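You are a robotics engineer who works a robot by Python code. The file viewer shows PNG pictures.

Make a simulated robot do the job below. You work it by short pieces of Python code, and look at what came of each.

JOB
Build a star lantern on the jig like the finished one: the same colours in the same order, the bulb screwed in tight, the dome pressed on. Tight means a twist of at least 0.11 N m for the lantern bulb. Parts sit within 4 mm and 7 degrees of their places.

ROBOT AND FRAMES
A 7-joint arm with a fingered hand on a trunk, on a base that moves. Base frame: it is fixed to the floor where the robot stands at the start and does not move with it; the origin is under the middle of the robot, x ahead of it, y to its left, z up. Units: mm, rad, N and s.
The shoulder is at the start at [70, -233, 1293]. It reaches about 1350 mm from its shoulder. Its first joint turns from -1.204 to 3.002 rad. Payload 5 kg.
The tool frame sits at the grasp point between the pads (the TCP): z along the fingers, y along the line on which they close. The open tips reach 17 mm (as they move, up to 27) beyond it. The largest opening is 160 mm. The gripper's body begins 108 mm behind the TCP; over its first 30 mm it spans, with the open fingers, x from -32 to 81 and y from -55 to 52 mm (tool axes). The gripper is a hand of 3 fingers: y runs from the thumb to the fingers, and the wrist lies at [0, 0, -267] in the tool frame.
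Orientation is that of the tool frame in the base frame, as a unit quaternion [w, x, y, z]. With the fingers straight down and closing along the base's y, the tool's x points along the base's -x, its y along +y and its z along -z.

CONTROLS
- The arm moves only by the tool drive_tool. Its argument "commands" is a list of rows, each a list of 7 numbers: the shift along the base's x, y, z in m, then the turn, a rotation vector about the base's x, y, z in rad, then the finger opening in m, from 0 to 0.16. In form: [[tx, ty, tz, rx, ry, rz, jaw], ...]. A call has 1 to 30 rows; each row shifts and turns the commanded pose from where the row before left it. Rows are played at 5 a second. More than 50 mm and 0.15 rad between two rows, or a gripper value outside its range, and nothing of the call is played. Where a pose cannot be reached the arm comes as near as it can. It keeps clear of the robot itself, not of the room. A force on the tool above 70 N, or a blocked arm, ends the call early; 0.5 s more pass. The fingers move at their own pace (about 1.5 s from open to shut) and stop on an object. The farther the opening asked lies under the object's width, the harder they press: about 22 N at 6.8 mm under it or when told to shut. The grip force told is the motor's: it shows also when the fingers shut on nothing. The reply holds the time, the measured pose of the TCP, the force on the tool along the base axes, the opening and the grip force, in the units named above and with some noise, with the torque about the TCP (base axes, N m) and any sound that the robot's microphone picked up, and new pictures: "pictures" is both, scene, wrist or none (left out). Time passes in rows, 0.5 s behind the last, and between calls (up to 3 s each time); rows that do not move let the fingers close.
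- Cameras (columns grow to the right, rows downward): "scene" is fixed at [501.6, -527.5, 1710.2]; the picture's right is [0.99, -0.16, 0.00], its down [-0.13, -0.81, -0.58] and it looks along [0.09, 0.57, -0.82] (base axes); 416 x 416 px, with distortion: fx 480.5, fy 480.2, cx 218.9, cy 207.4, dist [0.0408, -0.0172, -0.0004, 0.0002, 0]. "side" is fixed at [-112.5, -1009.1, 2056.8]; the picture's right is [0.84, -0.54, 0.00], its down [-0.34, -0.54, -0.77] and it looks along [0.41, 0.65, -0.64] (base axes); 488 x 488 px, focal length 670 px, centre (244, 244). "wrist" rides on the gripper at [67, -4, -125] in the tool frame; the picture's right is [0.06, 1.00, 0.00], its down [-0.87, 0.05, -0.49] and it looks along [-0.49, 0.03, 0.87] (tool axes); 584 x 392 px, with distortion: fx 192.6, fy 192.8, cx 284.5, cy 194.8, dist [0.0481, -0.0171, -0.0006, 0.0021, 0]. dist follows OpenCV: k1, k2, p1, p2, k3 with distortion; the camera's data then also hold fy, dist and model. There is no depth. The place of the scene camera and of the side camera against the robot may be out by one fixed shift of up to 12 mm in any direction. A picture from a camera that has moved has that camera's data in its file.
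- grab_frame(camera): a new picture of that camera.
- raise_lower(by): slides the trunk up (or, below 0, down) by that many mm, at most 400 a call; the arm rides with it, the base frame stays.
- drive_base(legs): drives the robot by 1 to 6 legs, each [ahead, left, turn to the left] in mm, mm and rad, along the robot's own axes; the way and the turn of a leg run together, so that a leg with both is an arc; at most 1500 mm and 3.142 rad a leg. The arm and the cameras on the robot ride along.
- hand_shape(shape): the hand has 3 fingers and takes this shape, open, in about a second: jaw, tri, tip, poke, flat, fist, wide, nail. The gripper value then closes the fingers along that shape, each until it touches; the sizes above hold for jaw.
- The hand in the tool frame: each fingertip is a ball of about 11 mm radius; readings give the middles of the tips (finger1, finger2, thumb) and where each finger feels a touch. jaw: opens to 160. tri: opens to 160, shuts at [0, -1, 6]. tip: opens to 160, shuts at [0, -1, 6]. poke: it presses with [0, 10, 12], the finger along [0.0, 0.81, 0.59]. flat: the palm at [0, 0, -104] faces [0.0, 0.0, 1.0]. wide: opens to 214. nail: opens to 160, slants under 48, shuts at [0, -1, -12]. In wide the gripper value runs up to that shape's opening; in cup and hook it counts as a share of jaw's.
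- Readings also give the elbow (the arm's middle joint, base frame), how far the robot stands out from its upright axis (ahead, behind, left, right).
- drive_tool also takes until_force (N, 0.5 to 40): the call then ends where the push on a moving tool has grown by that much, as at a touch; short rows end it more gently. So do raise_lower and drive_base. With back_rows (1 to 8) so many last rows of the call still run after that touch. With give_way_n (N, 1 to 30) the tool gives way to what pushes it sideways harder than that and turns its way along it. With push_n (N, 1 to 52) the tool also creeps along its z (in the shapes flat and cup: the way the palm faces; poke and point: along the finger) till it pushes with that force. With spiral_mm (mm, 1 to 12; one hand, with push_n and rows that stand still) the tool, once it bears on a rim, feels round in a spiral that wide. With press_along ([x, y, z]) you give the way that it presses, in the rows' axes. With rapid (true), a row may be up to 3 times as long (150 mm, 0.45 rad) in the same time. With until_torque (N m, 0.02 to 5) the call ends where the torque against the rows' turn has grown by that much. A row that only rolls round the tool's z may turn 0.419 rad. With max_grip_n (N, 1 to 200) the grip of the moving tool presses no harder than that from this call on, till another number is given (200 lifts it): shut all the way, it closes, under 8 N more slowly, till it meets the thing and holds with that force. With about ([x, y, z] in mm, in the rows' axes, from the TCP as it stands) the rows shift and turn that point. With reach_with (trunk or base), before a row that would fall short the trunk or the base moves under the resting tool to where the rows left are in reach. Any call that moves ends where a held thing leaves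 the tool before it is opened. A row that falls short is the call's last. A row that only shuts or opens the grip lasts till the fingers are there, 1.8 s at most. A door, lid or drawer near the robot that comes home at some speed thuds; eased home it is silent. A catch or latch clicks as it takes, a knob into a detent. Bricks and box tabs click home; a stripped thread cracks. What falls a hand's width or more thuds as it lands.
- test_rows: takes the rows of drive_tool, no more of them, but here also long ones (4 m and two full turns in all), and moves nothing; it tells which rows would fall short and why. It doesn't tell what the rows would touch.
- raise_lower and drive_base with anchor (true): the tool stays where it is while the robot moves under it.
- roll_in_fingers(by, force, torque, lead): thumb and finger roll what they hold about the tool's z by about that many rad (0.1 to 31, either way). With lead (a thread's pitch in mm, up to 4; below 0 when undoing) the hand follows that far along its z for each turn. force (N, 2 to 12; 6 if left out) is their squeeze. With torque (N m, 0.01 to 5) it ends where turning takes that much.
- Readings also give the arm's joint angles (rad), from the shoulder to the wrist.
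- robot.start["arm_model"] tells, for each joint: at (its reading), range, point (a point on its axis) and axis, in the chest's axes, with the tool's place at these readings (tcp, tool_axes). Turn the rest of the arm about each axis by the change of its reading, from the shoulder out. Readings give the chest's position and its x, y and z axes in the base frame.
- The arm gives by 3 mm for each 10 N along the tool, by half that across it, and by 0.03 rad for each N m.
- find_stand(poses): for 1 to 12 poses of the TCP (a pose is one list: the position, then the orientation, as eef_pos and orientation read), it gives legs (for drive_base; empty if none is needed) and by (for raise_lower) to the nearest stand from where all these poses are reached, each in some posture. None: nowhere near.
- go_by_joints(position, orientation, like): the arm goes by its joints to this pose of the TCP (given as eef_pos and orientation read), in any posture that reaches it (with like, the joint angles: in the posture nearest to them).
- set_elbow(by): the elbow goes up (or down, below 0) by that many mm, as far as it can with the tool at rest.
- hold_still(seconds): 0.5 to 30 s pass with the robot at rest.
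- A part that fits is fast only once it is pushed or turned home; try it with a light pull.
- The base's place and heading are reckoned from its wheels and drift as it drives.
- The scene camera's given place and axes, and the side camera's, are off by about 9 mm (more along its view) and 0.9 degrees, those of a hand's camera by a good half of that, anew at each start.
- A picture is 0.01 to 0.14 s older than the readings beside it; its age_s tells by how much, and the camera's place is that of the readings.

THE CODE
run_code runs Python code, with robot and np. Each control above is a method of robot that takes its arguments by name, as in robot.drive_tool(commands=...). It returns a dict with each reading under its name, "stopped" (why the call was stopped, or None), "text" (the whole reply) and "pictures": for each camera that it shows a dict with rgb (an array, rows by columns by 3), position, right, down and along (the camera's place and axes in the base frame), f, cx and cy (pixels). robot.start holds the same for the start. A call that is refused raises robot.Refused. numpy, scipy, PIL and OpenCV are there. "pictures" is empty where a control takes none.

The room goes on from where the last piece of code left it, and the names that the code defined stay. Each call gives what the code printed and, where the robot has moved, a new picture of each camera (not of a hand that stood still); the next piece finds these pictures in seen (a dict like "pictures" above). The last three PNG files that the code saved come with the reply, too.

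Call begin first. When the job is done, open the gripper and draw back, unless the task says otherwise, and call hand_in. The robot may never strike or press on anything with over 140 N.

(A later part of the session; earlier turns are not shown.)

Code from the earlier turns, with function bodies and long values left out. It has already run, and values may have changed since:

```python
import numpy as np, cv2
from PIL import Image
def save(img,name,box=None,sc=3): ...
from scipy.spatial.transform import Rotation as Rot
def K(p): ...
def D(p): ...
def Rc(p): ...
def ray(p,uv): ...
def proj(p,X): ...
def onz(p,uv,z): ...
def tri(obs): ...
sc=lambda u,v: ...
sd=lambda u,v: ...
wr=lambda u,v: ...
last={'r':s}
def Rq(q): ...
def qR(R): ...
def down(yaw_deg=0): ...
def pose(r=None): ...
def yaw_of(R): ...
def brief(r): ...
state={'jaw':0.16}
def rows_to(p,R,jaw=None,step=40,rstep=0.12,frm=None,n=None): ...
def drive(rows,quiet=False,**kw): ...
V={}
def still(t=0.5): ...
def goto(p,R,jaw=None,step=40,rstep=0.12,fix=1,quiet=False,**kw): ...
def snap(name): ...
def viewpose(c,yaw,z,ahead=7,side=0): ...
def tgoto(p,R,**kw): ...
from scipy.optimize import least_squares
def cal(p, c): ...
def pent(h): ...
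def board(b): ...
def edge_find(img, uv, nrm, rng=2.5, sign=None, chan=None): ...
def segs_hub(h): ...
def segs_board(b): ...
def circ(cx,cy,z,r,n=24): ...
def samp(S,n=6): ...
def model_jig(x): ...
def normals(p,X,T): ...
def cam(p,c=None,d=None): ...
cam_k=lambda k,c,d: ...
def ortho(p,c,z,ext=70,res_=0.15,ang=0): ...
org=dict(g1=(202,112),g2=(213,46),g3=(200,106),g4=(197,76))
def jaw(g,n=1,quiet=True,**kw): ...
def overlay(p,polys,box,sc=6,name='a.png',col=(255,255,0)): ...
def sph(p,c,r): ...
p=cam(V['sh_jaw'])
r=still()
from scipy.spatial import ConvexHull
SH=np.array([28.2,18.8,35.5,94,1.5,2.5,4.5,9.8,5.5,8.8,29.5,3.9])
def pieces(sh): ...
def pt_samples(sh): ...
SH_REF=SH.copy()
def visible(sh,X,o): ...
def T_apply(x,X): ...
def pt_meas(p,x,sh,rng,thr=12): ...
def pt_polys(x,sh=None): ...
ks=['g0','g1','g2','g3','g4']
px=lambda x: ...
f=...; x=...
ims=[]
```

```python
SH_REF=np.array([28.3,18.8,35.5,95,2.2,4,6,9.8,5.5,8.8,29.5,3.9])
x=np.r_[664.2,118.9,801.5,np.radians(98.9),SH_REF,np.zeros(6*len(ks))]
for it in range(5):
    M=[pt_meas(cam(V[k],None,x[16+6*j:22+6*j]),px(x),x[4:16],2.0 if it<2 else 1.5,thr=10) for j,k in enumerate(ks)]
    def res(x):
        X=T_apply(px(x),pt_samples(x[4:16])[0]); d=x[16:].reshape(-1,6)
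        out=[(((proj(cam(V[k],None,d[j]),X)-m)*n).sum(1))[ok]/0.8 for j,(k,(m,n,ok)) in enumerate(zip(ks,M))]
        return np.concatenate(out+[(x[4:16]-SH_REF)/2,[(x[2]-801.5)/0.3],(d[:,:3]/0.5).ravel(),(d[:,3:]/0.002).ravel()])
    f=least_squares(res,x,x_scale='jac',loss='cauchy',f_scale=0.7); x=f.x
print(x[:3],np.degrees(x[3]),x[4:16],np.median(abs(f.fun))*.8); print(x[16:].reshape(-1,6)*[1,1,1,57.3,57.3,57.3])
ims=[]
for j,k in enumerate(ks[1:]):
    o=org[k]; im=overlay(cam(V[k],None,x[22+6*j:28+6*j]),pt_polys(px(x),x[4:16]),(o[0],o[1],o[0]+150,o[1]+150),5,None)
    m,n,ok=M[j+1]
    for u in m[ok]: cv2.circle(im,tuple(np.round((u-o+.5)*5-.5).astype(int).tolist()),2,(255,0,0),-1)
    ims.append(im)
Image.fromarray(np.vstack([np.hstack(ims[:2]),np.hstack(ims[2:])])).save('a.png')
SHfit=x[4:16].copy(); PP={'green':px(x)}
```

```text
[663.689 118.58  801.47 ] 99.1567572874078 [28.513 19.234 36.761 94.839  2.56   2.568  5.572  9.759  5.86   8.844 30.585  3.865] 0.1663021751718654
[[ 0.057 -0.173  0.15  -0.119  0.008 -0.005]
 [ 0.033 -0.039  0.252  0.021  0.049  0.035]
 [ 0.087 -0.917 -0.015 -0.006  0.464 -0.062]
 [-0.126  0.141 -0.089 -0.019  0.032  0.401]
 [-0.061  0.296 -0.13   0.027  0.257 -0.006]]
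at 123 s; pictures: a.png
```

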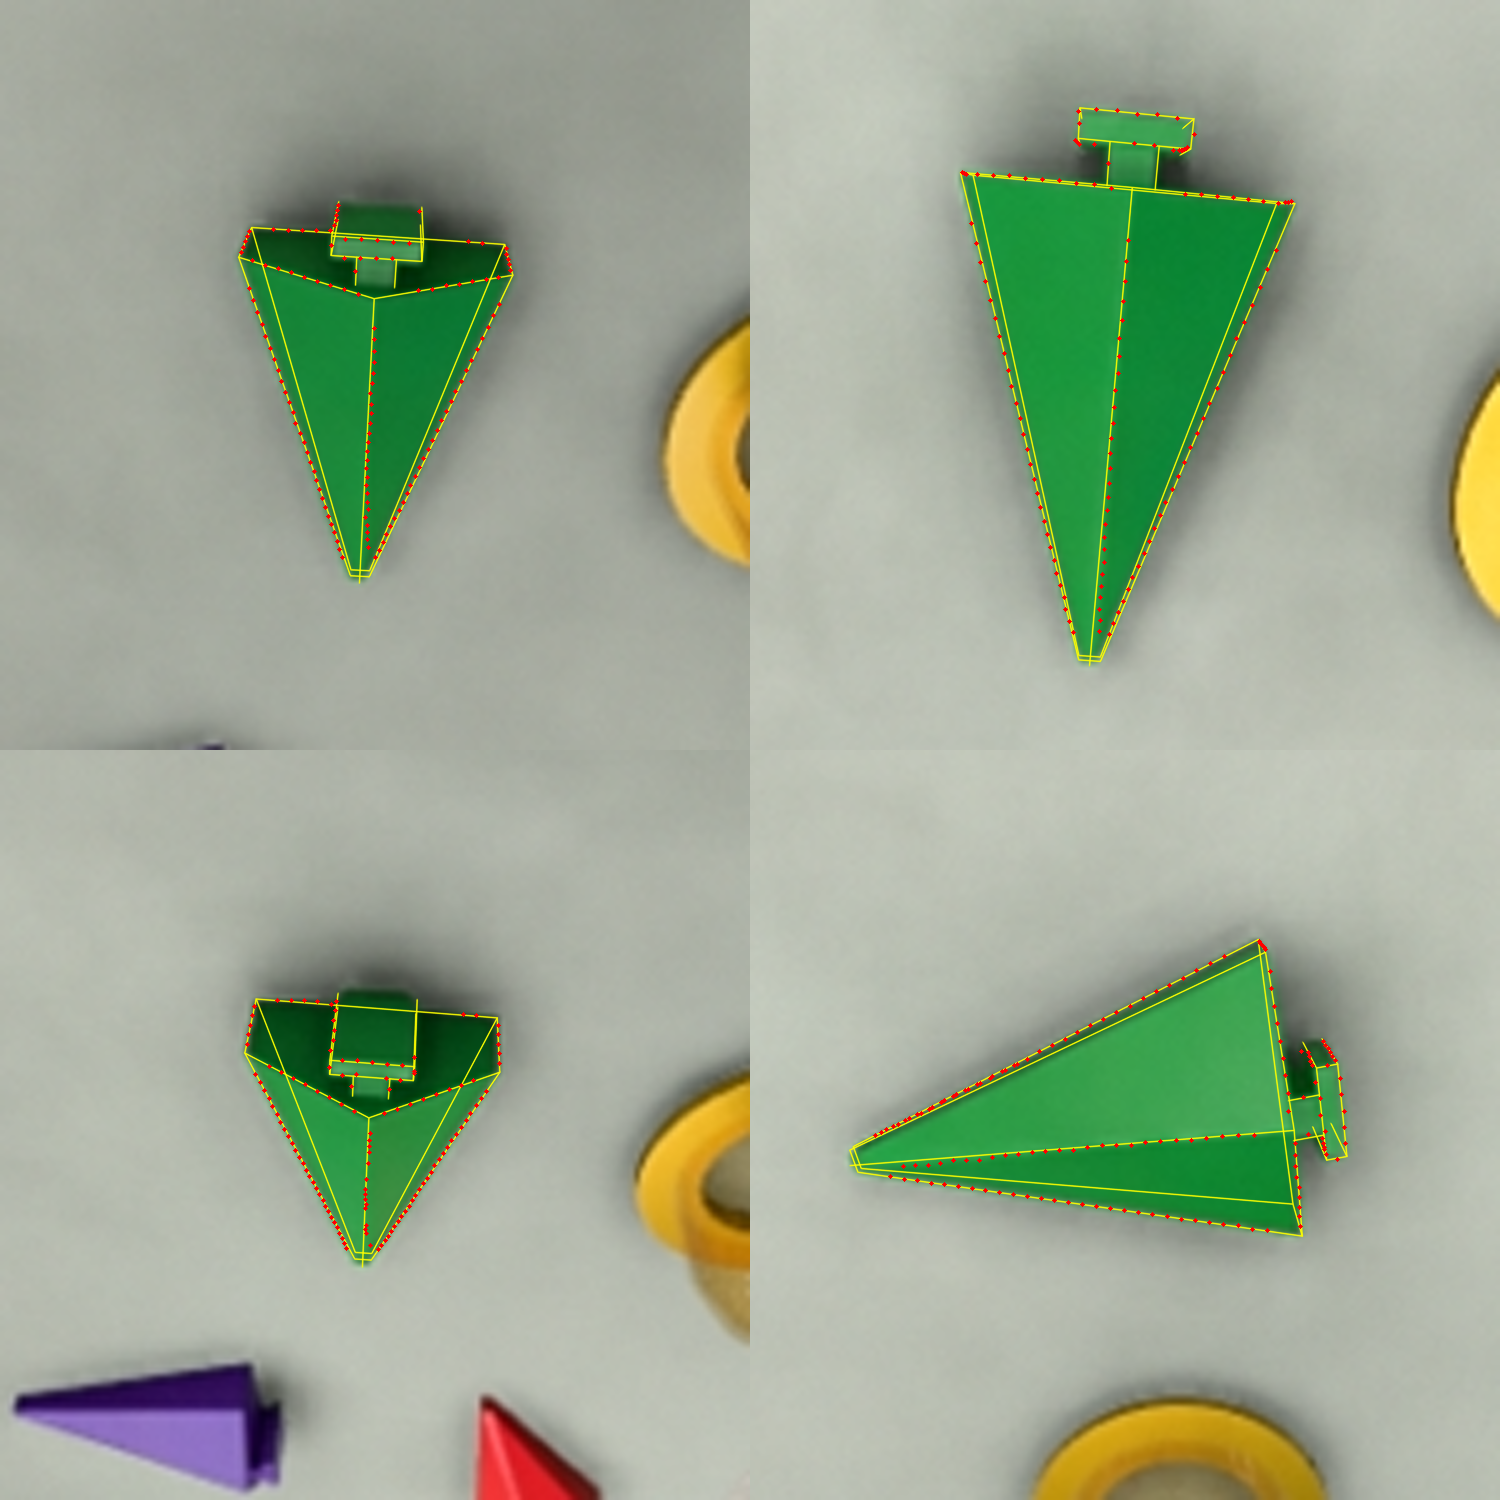

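```python
def pieces(sh):
    W,He,Hr,L,wt,ht,htr,kb,kf,kw,kt,nw=sh
    body=np.array([[0,-W,0],[0,-W,He],[0,0,Hr],[0,W,He],[0,W,0],[L,-wt,0],[L,-wt,ht],[L*.25,0,Hr*.75+ht*.25],[L,wt,ht],[L,wt,0]])
    eb=[(0,1),(1,2),(2,3),(3,4),(4,0),(0,5),(1,6),(2,7),(3,8),(4,9),(5,9),(6,8)]
    bx=lambda a,b,w,z0,z1: np.array([[x_,y_,z_] for x_ in (a,b) for y_ in (-w,w) for z_ in (z0,z1)])
    ex=[(0,1),(2,3),(4,5),(6,7),(1,3),(5,7),(1,5),(3,7)]
    return [(body,eb),(bx(-kb,-kf,kw,10,kt),ex),(bx(-kf,0,nw,10,kt),[(1,5),(3,7)])]
SH_REF=np.array([28.3,18.8,35.5,95,2.2,4.5,6,9.8,5.5,8.8,29.5,3.9])
x=np.r_[664.2,118.9,801.5,np.radians(98.9),SH_REF,np.zeros(6*len(ks))]
for it in range(5):
    M=[pt_meas(cam(V[k],None,x[16+6*j:22+6*j]),px(x),x[4:16],2.0 if it<2 else 1.5,thr=10) for j,k in enumerate(ks)]
    f=least_squares(res,x,x_scale='jac',loss='cauchy',f_scale=0.7); x=f.x
print(x[:3],np.degrees(x[3]),x[4:16],np.median(abs(f.fun))*.8); print(x[16:].reshape(-1,6)*[1,1,1,57.3,57.3,57.3])
SH=x[4:16].copy(); PP={'green':px(x)}
def fit_flat(views,x0,rngs=(6,4,3,2,1.5),z=801.5,sz=0.5):
    x=np.array([x0[0],x0[1],z,x0[5]],float); X0=pt_samples(SH)[0]; cs=[cam(V[k]) for k in views]
    for rg in rngs:
        M=[pt_meas(p,px(x),SH,rg,thr=10) for p in cs]
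        def res(x):
            X=T_apply(px(x),X0)
            return np.concatenate([(((proj(p,X)-m)*n).sum(1))[ok] for p,(m,n,ok) in zip(cs,M)]+[[(x[2]-z)/sz*3]])
        f=least_squares(res,x,x_scale='jac',loss='cauchy',f_scale=rg/3); x=f.x
    print('flat fit',x[:3],'ang %.1f'%np.degrees(x[3]),'med %.2f'%np.median(abs(f.fun)),'n',len(f.fun))
    return px(x)
def show_pt(views,xs,name='a.png',half=50,sc=5,cols=4):
    ims=[]
    for k,x in zip(views,xs):
        p=cam(V[k]); u=proj(p,T_apply(x,np.array([[35.,0,10]])))[0].astype(int); u=np.clip(u,half,[584-half,392-half])
        ims.append(overlay(p,pt_polys(x),(u[0]-half,u[1]-half,u[0]+half,u[1]+half),sc,None,(0,255,255)))
    cols=min(cols,len(ims))
    while len(ims)%cols: ims.append(ims[0]*0)
    Image.fromarray(np.vstack([np.hstack(ims[i:i+cols]) for i in range(0,len(ims),cols)])).save(name)
def init(tip,ang): 
    a=np.radians(ang); return np.array([tip[0]-95*np.cos(a),tip[1]-95*np.sin(a),801.5,0,0,a])
ytip=tri([(cam(V['j0']),(222.5,291)),(cam(V['j6']),(0,0))][:1]+[(cam(V['j9']),(212.5,284))])[0]; print(ytip)
PP['blue']=fit_flat(['s0','s1','s2','g0','v1'],init((778,142),229))
PP['pink']=fit_flat(['s0','s1','s2','v1'],init((903,336),-15))
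PP['red']=fit_flat(['v1','g0'],init((584,292),-63))
PP['yellow']=fit_flat(['j0','j2','j7','j8','j9'],init(ytip,-80))
show_pt(['s0','s2','s0','s2','v1','g0','j0','j8'],[PP[c] for c in ['blue','blue','pink','pink','red','red','yellow','yellow']],half=60,sc=3)
```

```text
[664.203 118.708 801.44 ] 98.90251571072292 [28.552 19.087 36.938 95.109  2.258  3.2    6.     9.774  5.862  8.839 30.6    3.843] 0.12102573630340414
[[ 0.28  -0.261  0.148 -0.055 -0.06  -0.007]
 [ 0.302 -0.002  0.321  0.031 -0.008  0.008]
 [-0.065 -0.811 -0.009 -0.007  0.266 -0.073]
 [-0.122  0.143 -0.06  -0.017  0.03   0.191]
 [-0.293  0.371 -0.081  0.031  0.042 -0.005]]
[ 915.844 -168.891  805.304]
flat fit [837.775 217.138 797.692] ang 232.8 med 0.31 n 629
flat fit [812.773 351.938 797.454] ang -9.3 med 0.27 n 494
flat fit [536.158 377.53  796.134] ang -59.4 med 0.40 n 230
flat fit [890.926 -79.95  798.705] ang -71.2 med 0.42 n 605
at 123 s; pictures: a.png
```

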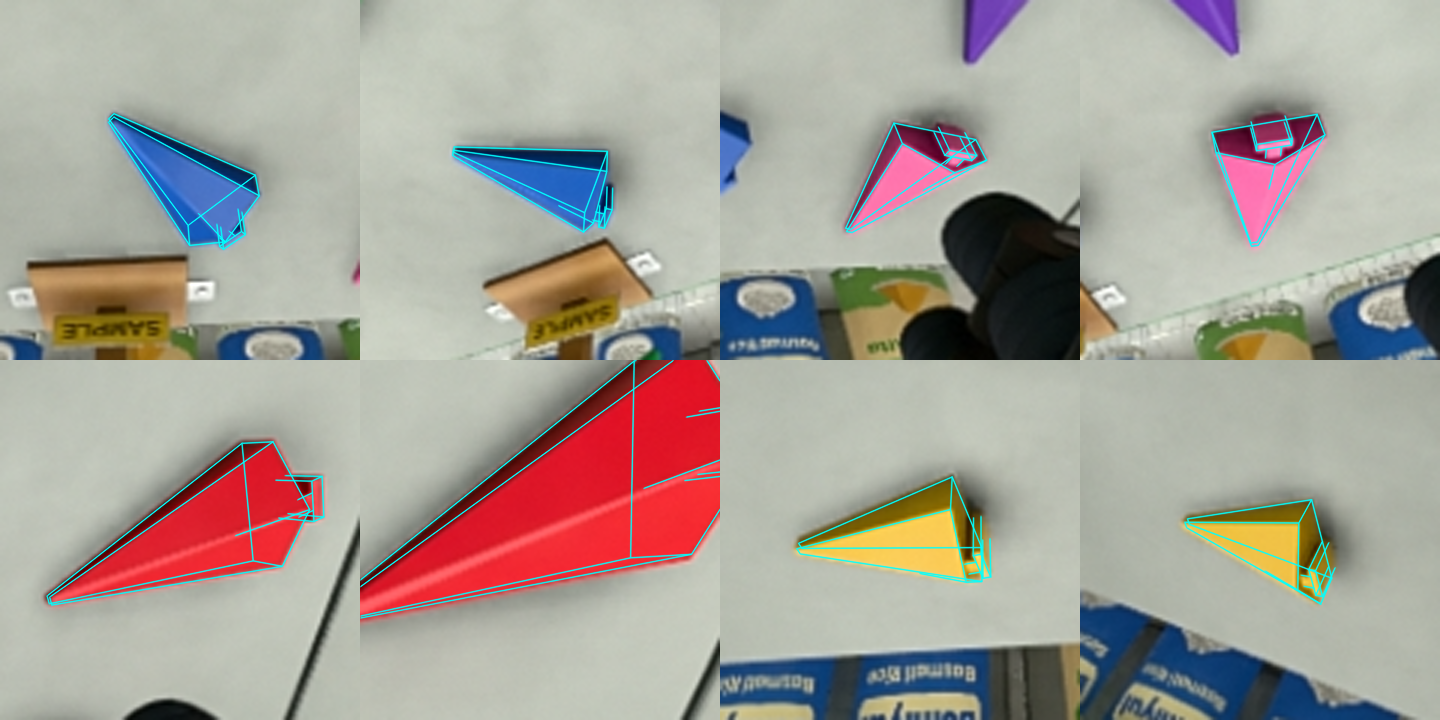

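```python
def settle(p,R,tol=0.35,n=4,gain=0.9,**kw):
    p=np.array(p,float)
    for i in range(n):
        still(); p1,R1=pose(); e=p-p1; rv=(R*R1.inv()).as_rotvec()
        if np.linalg.norm(e)<tol and np.linalg.norm(rv)<0.005: break
        assert np.linalg.norm(e)<12 and np.linalg.norm(rv)<0.1
        r=drive([list(e*gain/1000)+list(rv*gain)+[state['jaw']]],quiet=True,**kw)
        if r['stopped']: brief(r); break
    else: still()
    p1,R1=pose(); print('settled err',p1-p,'rot',np.degrees((R1*R.inv()).as_rotvec()),'F',last['r']['force'])
def grip_pose(x,c=27,z=819.5):
    a=x[5]; return np.array([x[0]+c*np.cos(a),x[1]+c*np.sin(a),z]),down(np.degrees(a))
tgoto([620,60,920],down(40),fix=0,quiet=True,jaw=0.075)
g,R=grip_pose(PP['green'])
tgoto([g[0],g[1],920],R,fix=0,quiet=True)
tgoto([g[0],g[1],860],R,fix=0,quiet=True); settle([g[0],g[1],860],R,tol=1)
snap('gh'); PP['green']=fit_flat(['gh'],PP['green'],sz=0.1)
g,R=grip_pose(PP['green']); print(g)
tgoto([g[0],g[1],826],R,fix=0,quiet=True,step=10,until_force=4); settle([g[0],g[1],825],R,tol=0.6)
snap('gl'); x2=fit_flat(['gl'],PP['green'],sz=0.1)
show_pt(['gh','gl'],[PP['green'],x2],half=90,sc=4)
```

```text
settled err [ 0.276  0.617 -0.9  ] rot [-0.074 -0.087  0.181] F [0.4, -0.4, 1.1]
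flat fit [664.687 119.532 801.497] ang 98.8 med 0.26 n 124
[660.535 146.211 819.5  ]
settled err [-0.435  1.389 -1.3  ] rot [ 0.075  0.087 -0.248] F [-0.8, 0.2, 0.2]
flat fit [663.855 120.045 801.495] ang 98.8 med 0.28 n 117
at 139 s; pictures: scene, wrist, side, a.png
```

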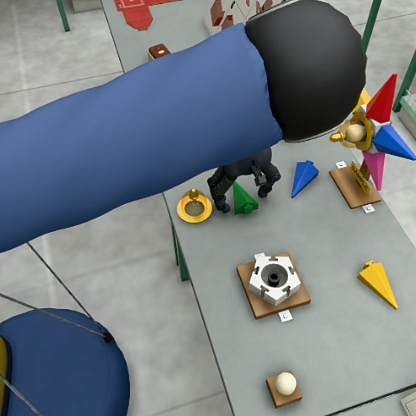

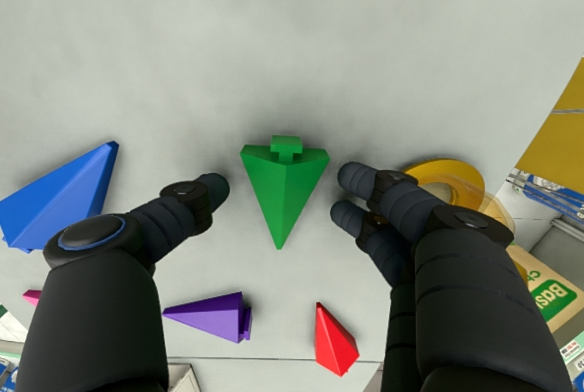

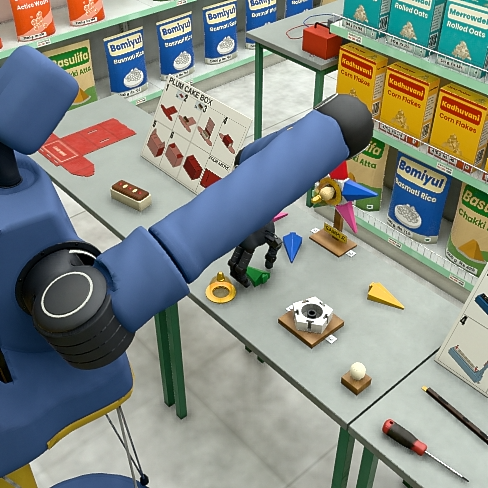

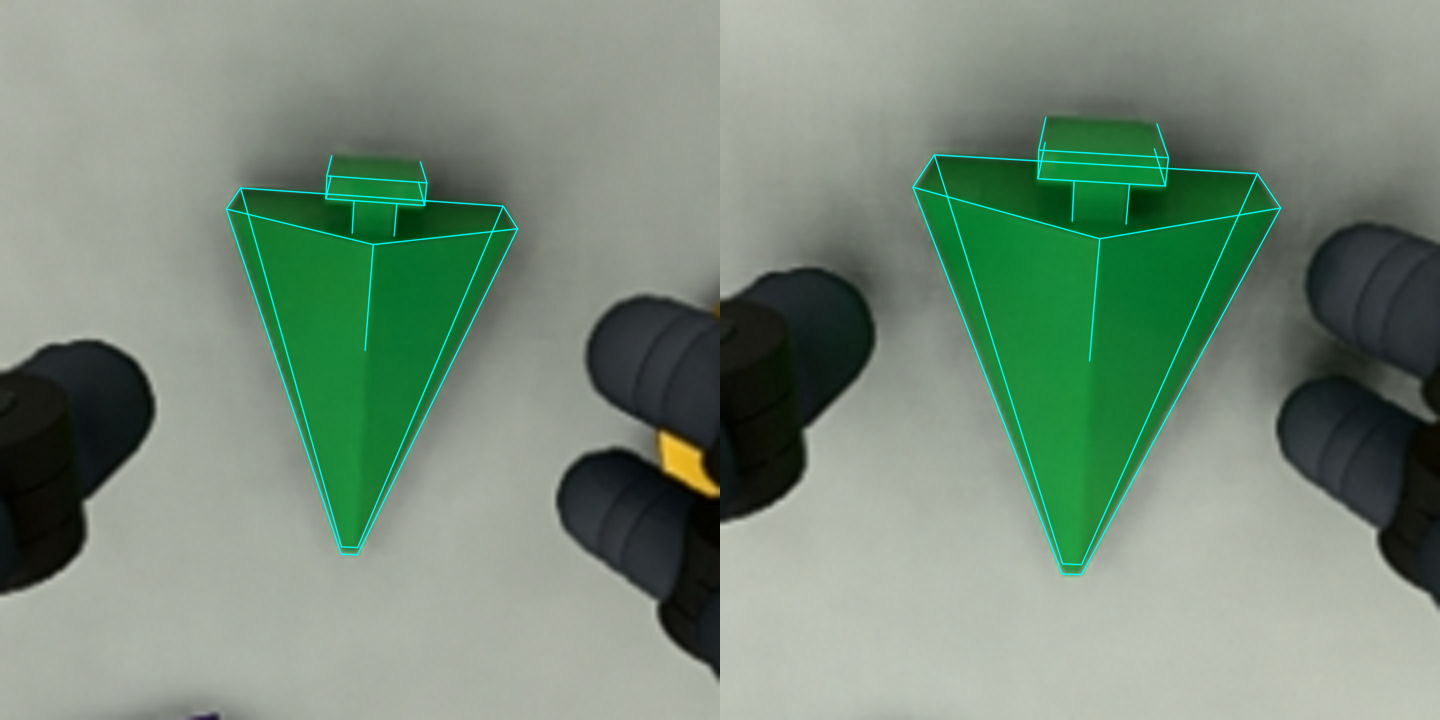

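```python
def step(d,rv=(0,0,0),quiet=True,n=1,**kw):
    return drive([list(np.array(d,float)/1000/n)+list(np.array(rv,float)/n)+[state['jaw']]]*n,quiet=quiet,**kw)
p0,_=pose()
for d in [(0,0,0),(0,0,1),(0,0,1),(0,0,1),(0,-.5,0),(0,-.5,0),(0,-.5,0),(0,-.5,0),(0,.5,0),(0,.5,0),(0,.5,0),(0,.5,0),(.5,0,0),(.5,0,0),(.5,0,0),(-.5,0,0),(-.5,0,0),(-.5,0,0),(0,0,0)]:
    r=step(d); a=pose()[0]; r=still(); b=pose()[0]; print(d,a-p0,b-p0,r['orientation'],r['chest position'],r['joint angles'])
```

```text
(0, 0, 0) [0.1 0.  0. ] [0.1 0.  0. ] [0.0, 0.758, -0.652, -0.001] [5.9, -2.3, 1293.4] [1.899, -0.03, -2.238, 1.773, -0.852, 0.194, 0.042]
(0, 0, 1) [-0.2 -0.5  0.9] [-0.1 -0.5  0.9] [0.0, 0.758, -0.652, -0.001] [5.9, -2.3, 1293.4] [1.901, -0.028, -2.238, 1.775, -0.852, 0.195, 0.042]
(0, 0, 1) [ 0.3 -0.6  3. ] [ 0.3 -0.6  3. ] [0.0, 0.758, -0.652, -0.001] [6.3, -1.8, 1294.3] [1.902, -0.028, -2.236, 1.775, -0.853, 0.197, 0.042]
(0, 0, 1) [-0.3 -1.5  3.8] [-0.2 -1.1  3.7] [0.0, 0.758, -0.652, -0.001] [6.3, -1.8, 1294.3] [1.902, -0.028, -2.234, 1.775, -0.853, 0.197, 0.042]
(0, -0.5, 0) [-0.4 -1.8  3.6] [-0.3 -1.8  3.7] [0.0, 0.758, -0.652, -0.001] [6.3, -1.8, 1294.3] [1.904, -0.028, -2.234, 1.777, -0.853, 0.197, 0.042]
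(0, -0.5, 0) [-0.1 -2.6  2.5] [-0.1 -2.6  2.5] [0.0, 0.758, -0.652, -0.001] [6.3, -1.8, 1294.3] [1.904, -0.026, -2.236, 1.777, -0.853, 0.197, 0.042]
(0, -0.5, 0) [ 0.6 -2.5  2.9] [ 0.7 -2.5  2.9] [0.0, 0.758, -0.652, -0.001] [6.3, -1.8, 1294.3] [1.904, -0.024, -2.236, 1.778, -0.853, 0.195, 0.042]
(0, -0.5, 0) [-0.5 -2.8  3.6] [-0.4 -2.8  3.6] [0.0, 0.758, -0.652, -0.001] [6.3, -1.8, 1294.3] [1.904, -0.024, -2.234, 1.782, -0.853, 0.195, 0.044]
(0, 0.5, 0) [ 0.  -1.8  2.3] [ 0.  -1.8  2.4] [0.0, 0.758, -0.652, -0.001] [6.3, -1.8, 1294.3] [1.902, -0.024, -2.234, 1.778, -0.853, 0.195, 0.042]
(0, 0.5, 0) [ 0.  -1.8  2.4] [ 0.1 -1.8  2.4] [0.0, 0.758, -0.652, -0.001] [6.3, -1.8, 1294.3] [1.902, -0.024, -2.234, 1.778, -0.853, 0.195, 0.042]
(0, 0.5, 0) [ 0.1 -1.6  2.4] [ 0.2 -1.3  2.4] [0.0, 0.758, -0.652, -0.001] [6.3, -1.8, 1294.3] [1.902, -0.026, -2.234, 1.778, -0.853, 0.195, 0.042]
(0, 0.5, 0) [ 0.2 -2.2  2. ] [ 0.1 -2.2  2. ] [0.0, 0.758, -0.652, -0.001] [6.3, -1.8, 1294.3] [1.902, -0.026, -2.234, 1.777, -0.853, 0.195, 0.042]
(0.5, 0, 0) [ 0.2 -2.1  2. ] [ 0.2 -1.8  1.9] [0.0, 0.758, -0.652, -0.001] [6.3, -1.8, 1294.3] [1.902, -0.026, -2.234, 1.777, -0.855, 0.195, 0.042]
(0.5, 0, 0) [ 1.1 -1.2  2.6] [ 1.  -1.2  2.6] [0.0, 0.758, -0.652, -0.001] [6.3, -1.8, 1294.3] [1.902, -0.026, -2.234, 1.775, -0.855, 0.197, 0.04]
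(0.5, 0, 0) [ 2.2 -1.2  1.8] [ 2.  -1.2  1.7] [0.0, 0.758, -0.652, -0.001] [6.3, -1.8, 1294.3] [1.901, -0.026, -2.236, 1.772, -0.855, 0.199, 0.038]
(-0.5, 0, 0) [-0.1 -2.2  2.5] [ 0.1 -1.8  2.6] [0.0, 0.758, -0.652, -0.001] [6.3, -1.8, 1294.3] [1.901, -0.026, -2.234, 1.773, -0.855, 0.197, 0.04]
(-0.5, 0, 0) [ 0.1 -1.8  2.5] [ 0.  -1.8  2.5] [0.0, 0.758, -0.652, -0.001] [6.3, -1.8, 1294.3] [1.901, -0.026, -2.234, 1.773, -0.855, 0.197, 0.04]
(-0.5, 0, 0) [ 0.6 -1.3  3. ] [ 0.7 -1.   2.9] [0.0, 0.758, -0.652, -0.001] [6.3, -1.8, 1294.3] [1.902, -0.026, -2.234, 1.775, -0.855, 0.197, 0.04]
(0, 0, 0) [ 0.6 -1.   2.9] [ 0.7 -1.   2.9] [0.0, 0.758, -0.652, -0.001] [6.3, -1.8, 1294.3] [1.902, -0.026, -2.234, 1.775, -0.855, 0.197, 0.04]
at 157 s; pictures: scene, wrist, side
```

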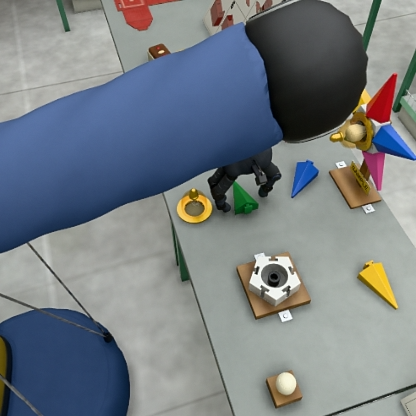

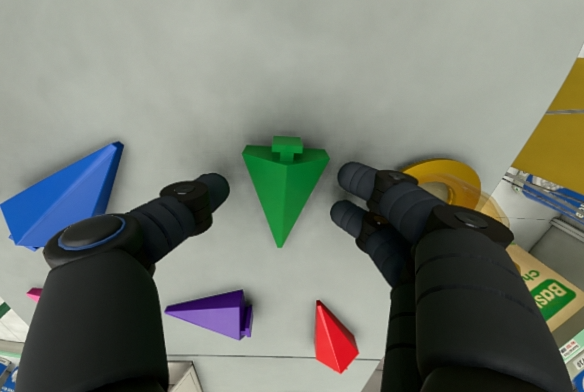

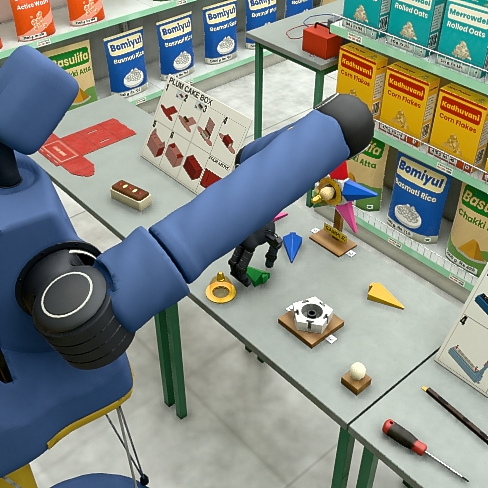

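```python
def settle(p,R,tol=0.6,n=10,gain=0.5,w=(1,1,1),rtol=0.006,verbose=True,**kw):
    p=np.array(p,float); w=np.array(w,float)
    for i in range(n+1):
        p1,R1=pose(); e=p-p1; rv=(R*R1.inv()).as_rotvec()
        if (np.linalg.norm(e*w)<tol and np.linalg.norm(rv)<rtol) or i==n: break
        assert np.linalg.norm(e)<12 and np.linalg.norm(rv)<0.12
        gn=gain if np.linalg.norm(e)<2 else 0.85
        r=drive([list(e*gn/1000)+list(rv*gn)+[state['jaw']]],quiet=True,**kw)
        if r['stopped']: brief(r); break
    if verbose: print('settled',i,'err',p1-p,'rot',np.degrees((R1*R.inv()).as_rotvec()),'F',last['r']['force'])
def tips(r=None):
    r=r or last['r']; print('gap',r['finger_gap'],'grip',r['grip_force'],'tips',r['fingertips'],'touch',r.get('touch'))
g,R=grip_pose(x2)
settle([g[0],g[1],823],R,tol=0.9)
settle([g[0],g[1],819.6],R,tol=0.7,w=(.6,.6,1.2))
jaw(62); tips()
r=jaw(0,max_grip_n=7); brief(r); tips()
r=jaw(0,n=4); brief(r); tips()
snap('gc')
def fit_hand(k,x0,rngs=(5,3,2,1.5),sig=(30,30,1.0,0.04,0.04,1)):
    # full pose; prior on z and tilt around x0 (world frame)
    p=cam(V[k]); X0=pt_samples(SH)[0]; R0=Rot.from_rotvec(x0[3:6]); c=np.array([25.,0,12]); c0=T_apply(x0,c)
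    def mk(d):
        R=Rot.from_rotvec(d[3:])*R0; return np.r_[c0+d[:3]-R.apply(c),R.as_rotvec()]
    d=np.zeros(6)
    for rg in rngs:
        m,n,ok=pt_meas(p,mk(d),SH,rg,thr=10)
        f=least_squares(lambda d: np.concatenate([(((proj(p,T_apply(mk(d),X0))-m)*n).sum(1))[ok],d/np.array(sig)*0.5]),d,x_scale='jac',loss='cauchy',f_scale=rg/3); d=f.x
    x=mk(d); e=Rot.from_rotvec(x[3:]).as_euler('ZYX',degrees=True)
    print('fit',x[:3],'yaw/pitch/roll',e,'med %.2f'%np.median(abs(f.fun)),'n',ok.sum())
    return x
xc=fit_hand('gc',x2,rngs=(8,6,4,3,2,1.5))
show_pt(['gc'],[xc],half=90,sc=6)
```

```text
settled 6 err [ 0.183 -0.526  0.2  ] rot [-0.149 -0.174 -0.217] F [0.3, 0.1, -0.8]
settled 4 err [-0.317 -0.326  0.5  ] rot [-0.012  0.162 -0.217] F [0.5, -0.2, 0.2]
gap 62.2 grip 0.1 tips [[14.7, 40.9, 5.9], [-15.1, 40.7, 6.0], [0.2, -43.3, 5.6]] touch None
t 164.7 pos [659.5 146.4 820.1] yaw 98.6 z-ax [-0.003 -0.    -1.   ] F [-0.2, -0.3, 0.4] T [-0.02, 0.02, 0.03] gap 42.7 grip 0.0 | stop: None
    mean force: [-0.11, -0.07, 0.04]
    joints allow a turn about the tool's z of: [3.142, -3.142]
gap 42.7 grip 0.0 tips [[14.6, 32.3, 7.3], [-15.5, 26.3, 6.4], [0.3, -35.7, 4.6]] touch None
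t 166.0 pos [659.5 146.4 820.1] yaw 98.6 z-ax [-0.003 -0.    -1.   ] F [-0.1, 0.1, 0.0] T [-0.01, -0.01, -0.01] gap 36.3 grip 5.2 | stop: None
    mean force: [-0.04, -0.16, -0.08]
    touch: [[19.0, 22.0, 5.7], [-11.8, 9.9, 6.2], [2.3, -24.5, 5.2]]
    joints allow a turn about the tool's z of: [3.142, -3.142]
gap 36.3 grip 5.2 tips [[15.5, 30.9, 5.8], [-14.8, 18.0, 6.3], [-0.7, -35.2, 4.3]] touch [[19.0, 22.0, 5.7], [-11.8, 9.9, 6.2], [2.3, -24.5, 5.2]]
fit [662.357 123.184 800.553] yaw/pitch/roll [92.952 -2.211  5.528] med 0.12 n 35
at 167 s; pictures: scene, wrist, side, a.png
```

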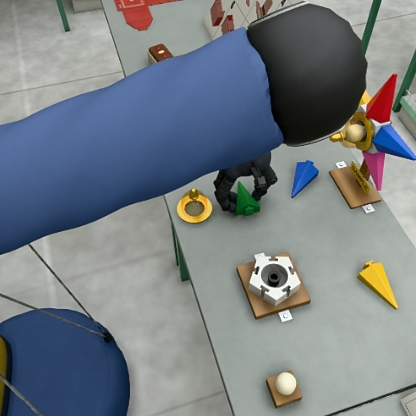

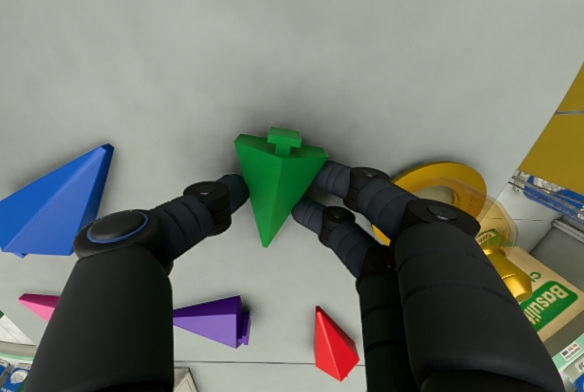

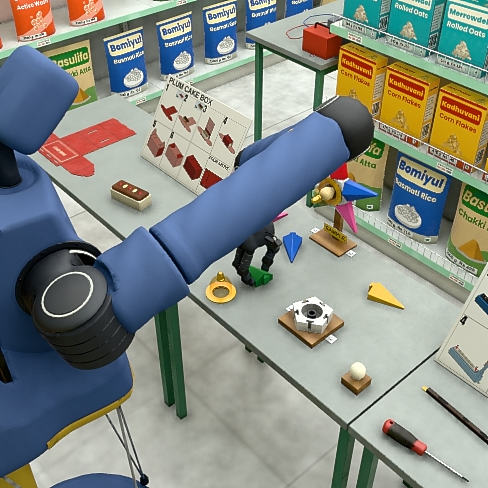

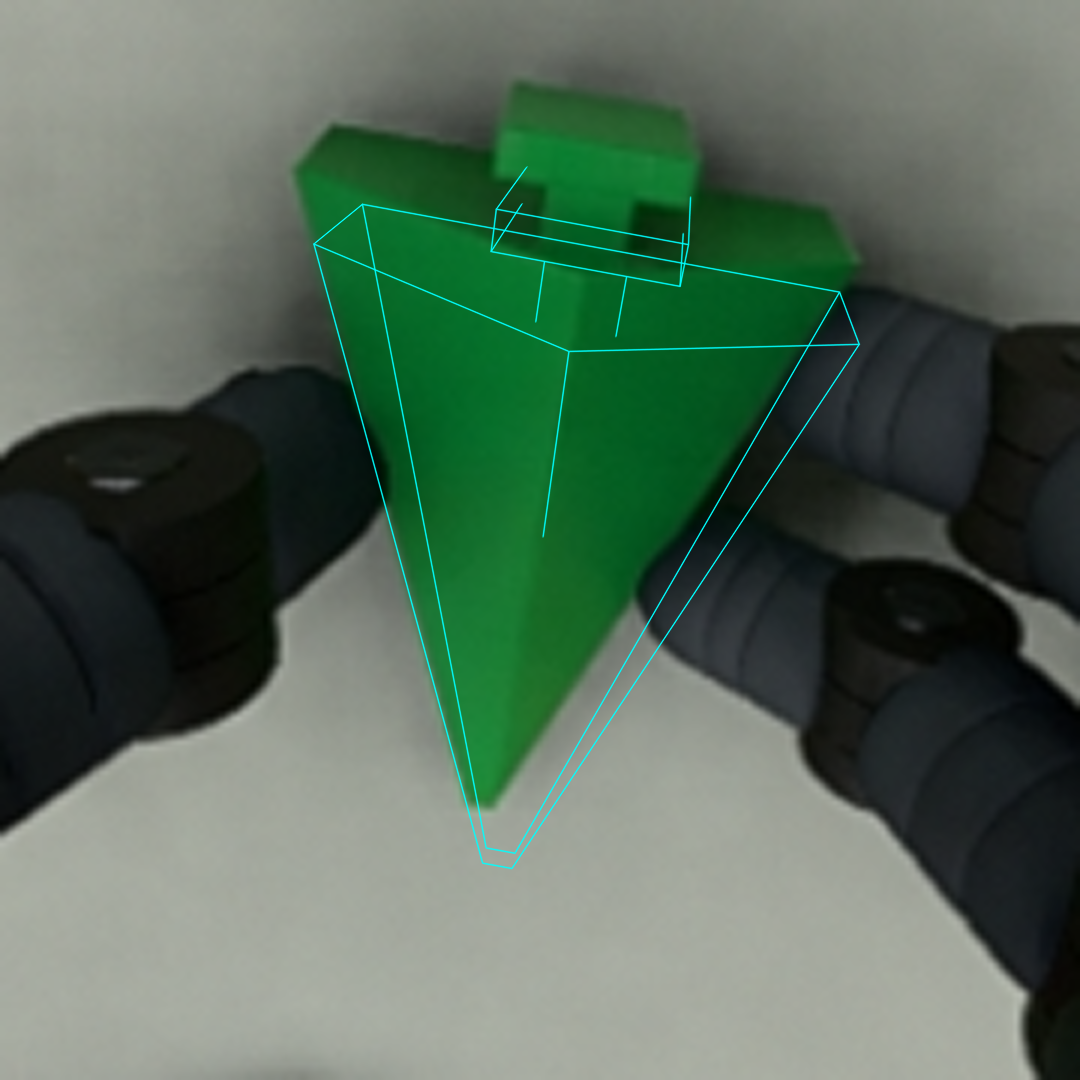

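```python
from scipy.optimize import minimize
HUE=dict(green=(50,85),red=(172,8),blue=(100,120),pink=(155,175),yellow=(17,32))
def cmask(img,col):
    h=cv2.cvtColor(img,cv2.COLOR_RGB2HSV); a,b=HUE[col]
    hm=((h[...,0]>=a)&(h[...,0]<=b)) if a<b else ((h[...,0]>=a)|(h[...,0]<=b))
    return hm&(h[...,1]>(150 if col in('yellow','red') else 95))&(h[...,2]>(70 if col=='blue' else 35))
def sil(p,x,sc=2):
    H,W=p['rgb'].shape[:2]; im=np.zeros((H,W),np.uint8)
    for Vv,E in pieces(SH):
        u=proj(p,T_apply(x,Vv)); h=cv2.convexHull(np.round(u*16).astype(np.int32)); cv2.fillConvexPoly(im,h,255,cv2.LINE_AA,4)
    return im/255.
def fit_mask(k,x0,col):
    p=cam(V[k]); m=cmask(p['rgb'],col).astype(float); dark=(p['rgb'].max(2)<75)&(m==0)
    w=np.where(dark,0.15,1.); R0=Rot.from_rotvec(x0[3:6]); c=np.array([25.,0,12]); c0=T_apply(x0,c)
    def mk(d):
        R=Rot.from_euler('z',d[2],degrees=True)*R0; return np.r_[c0+[d[0],d[1],0]-R.apply(c),R.as_rotvec()]
    f=minimize(lambda d:(w*(sil(p,mk(d))-m)**2).sum(),np.zeros(3),method='Nelder-Mead',options=dict(initial_simplex=np.vstack([np.zeros(3),np.eye(3)*4]),xatol=0.05,fatol=1))
    return mk(f.x)
def to_tool(k,x):
    p=V[k]; return np.r_[p['tR'].inv().apply(x[:3]-p['tp']),(p['tR'].inv()*Rot.from_rotvec(x[3:])).as_rotvec()]
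def to_world(h,tp,tR): return np.r_[tp+tR.apply(h[:3]),(tR*Rot.from_rotvec(h[3:])).as_rotvec()]
xc=fit_hand('gc',fit_mask('gc',x2,'green'),rngs=(3,2,1.5)); print(to_tool('gc',xc)[:3])
still(2); tips(); snap('gc2'); xc2=fit_hand('gc2',fit_mask('gc2',xc,'green'),rngs=(3,2,1.5)); print(to_tool('gc2',xc2)[:3])
show_pt(['gc','gc2'],[xc,xc2],half=80,sc=5)
```

```text
fit [666.344 114.679 800.487] yaw/pitch/roll [92.553  0.128 -0.475] med 0.12 n 94
[32.392 -2.08  19.7  ]
gap 36.0 grip 6.9 tips [[15.3, 29.5, 6.5], [-14.3, 18.2, 6.3], [-0.7, -35.2, 4.3]] touch [[17.8, 22.5, 5.9], [-11.7, 9.8, 5.9], [1.0, -25.5, 4.6]]
fit [666.463 114.744 800.35 ] yaw/pitch/roll [92.611 -0.053 -0.557] med 0.13 n 99
[32.345 -2.208 19.737]
at 169 s; pictures: scene, wrist, side, a.png
```

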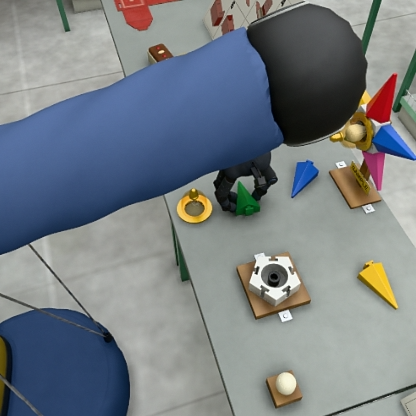

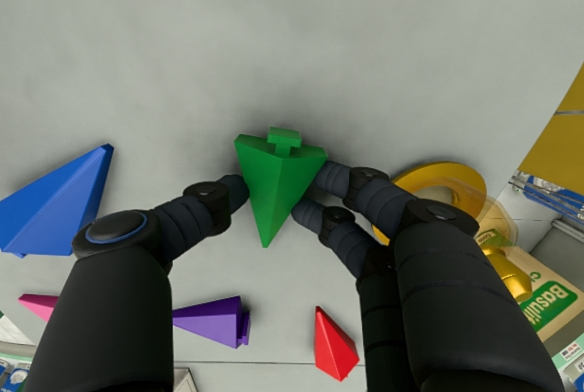

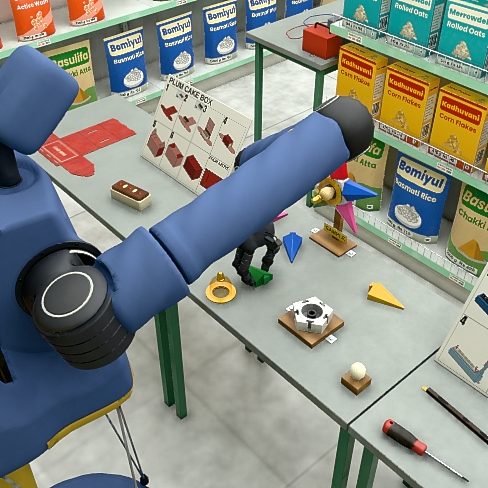

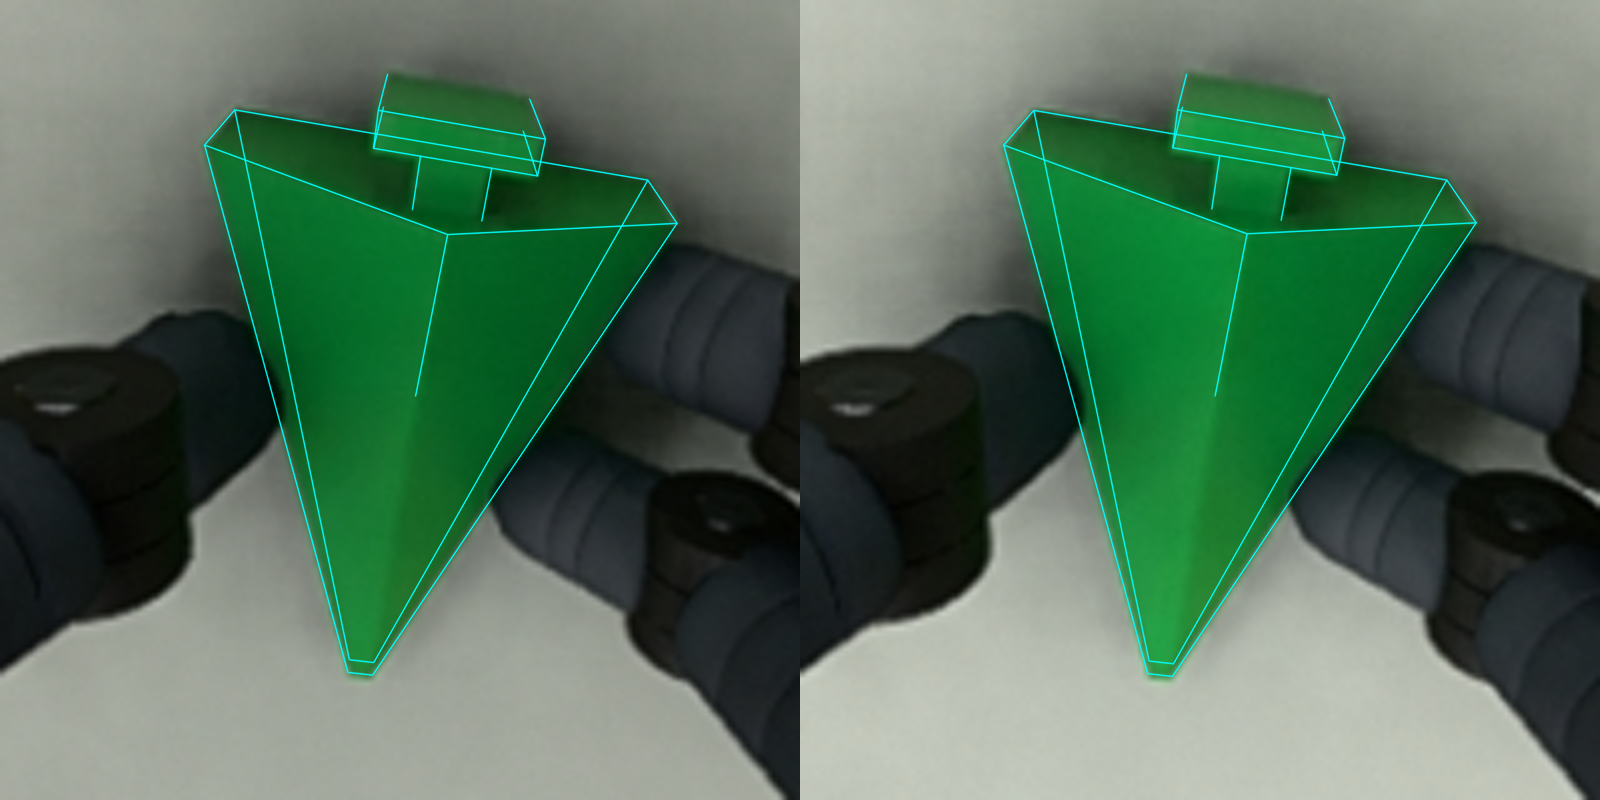

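```python
def inhand(k,h0,col,mask=True):
    p=snap(k); x0=to_world(h0,p['tp'],p['tR'])
    if mask: x0=fit_mask(k,x0,col)
    x=fit_hand(k,x0,rngs=(3,2,1.5),sig=(30,30,1.5,0.1,0.1,1)); h=to_tool(k,x)
    print('in tool',h[:3],(down(0)*Rot.from_rotvec(h[3:])).as_euler('ZYX',degrees=True)); return x,h
H=to_tool('gc2',xc2)
r=step((0,0,12),n=3); brief(r); tips()
xa,H=inhand('ga',H,'green')
r=step((0,0,55),n=4); brief(r); tips()
xb,H=inhand('gb',H,'green')
show_pt(['ga','gb'],[xa,xb],half=80,sc=5)
```

```text
t 170.1 pos [658.5 145.2 831.7] yaw 98.6 z-ax [-0.003 -0.    -1.   ] F [0.2, -0.4, 0.0] T [-0.02, 0.0, 0.0] gap 36.0 grip 7.3 | stop: None
    touch: [[18.6, 22.2, 6.3], [-11.7, 10.6, 5.6], [1.4, -24.8, 5.2]]
    joints allow a turn about the tool's z of: [3.142, -3.142]
gap 36.0 grip 7.3 tips [[15.3, 29.5, 6.5], [-14.3, 18.2, 6.3], [-0.7, -35.2, 4.3]] touch [[18.6, 22.2, 6.3], [-11.7, 10.6, 5.6], [1.4, -24.8, 5.2]]
fit [666.137 113.411 811.603] yaw/pitch/roll [92.658 -0.473 -0.851] med 0.16 n 101
in tool [32.192 -2.306 19.983] [-5.939 -0.478 -1.013]
t 171.7 pos [659.7 145.8 888.5] yaw 98.6 z-ax [ 0. -0. -1.] F [0.4, 0.7, 0.4] T [0.01, 0.02, 0.01] gap 36.0 grip 6.7 | stop: None
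    touch: [[17.7, 23.1, 6.0], [-12.8, 10.6, 5.7], [2.5, -25.4, 5.2]]
    joints allow a turn about the tool's z of: [3.142, -3.142]
gap 36.0 grip 6.7 tips [[15.3, 29.5, 6.5], [-14.3, 18.2, 6.3], [-0.7, -35.2, 4.3]] touch [[17.7, 23.1, 6.0], [-12.8, 10.6, 5.7], [2.5, -25.4, 5.2]]
fit [666.901 114.033 868.429] yaw/pitch/roll [92.65  -0.412 -0.653] med 0.11 n 102
in tool [32.362 -2.243 19.758] [-5.947 -0.416 -0.815]
at 172 s; pictures: scene, wrist, side, a.png
```

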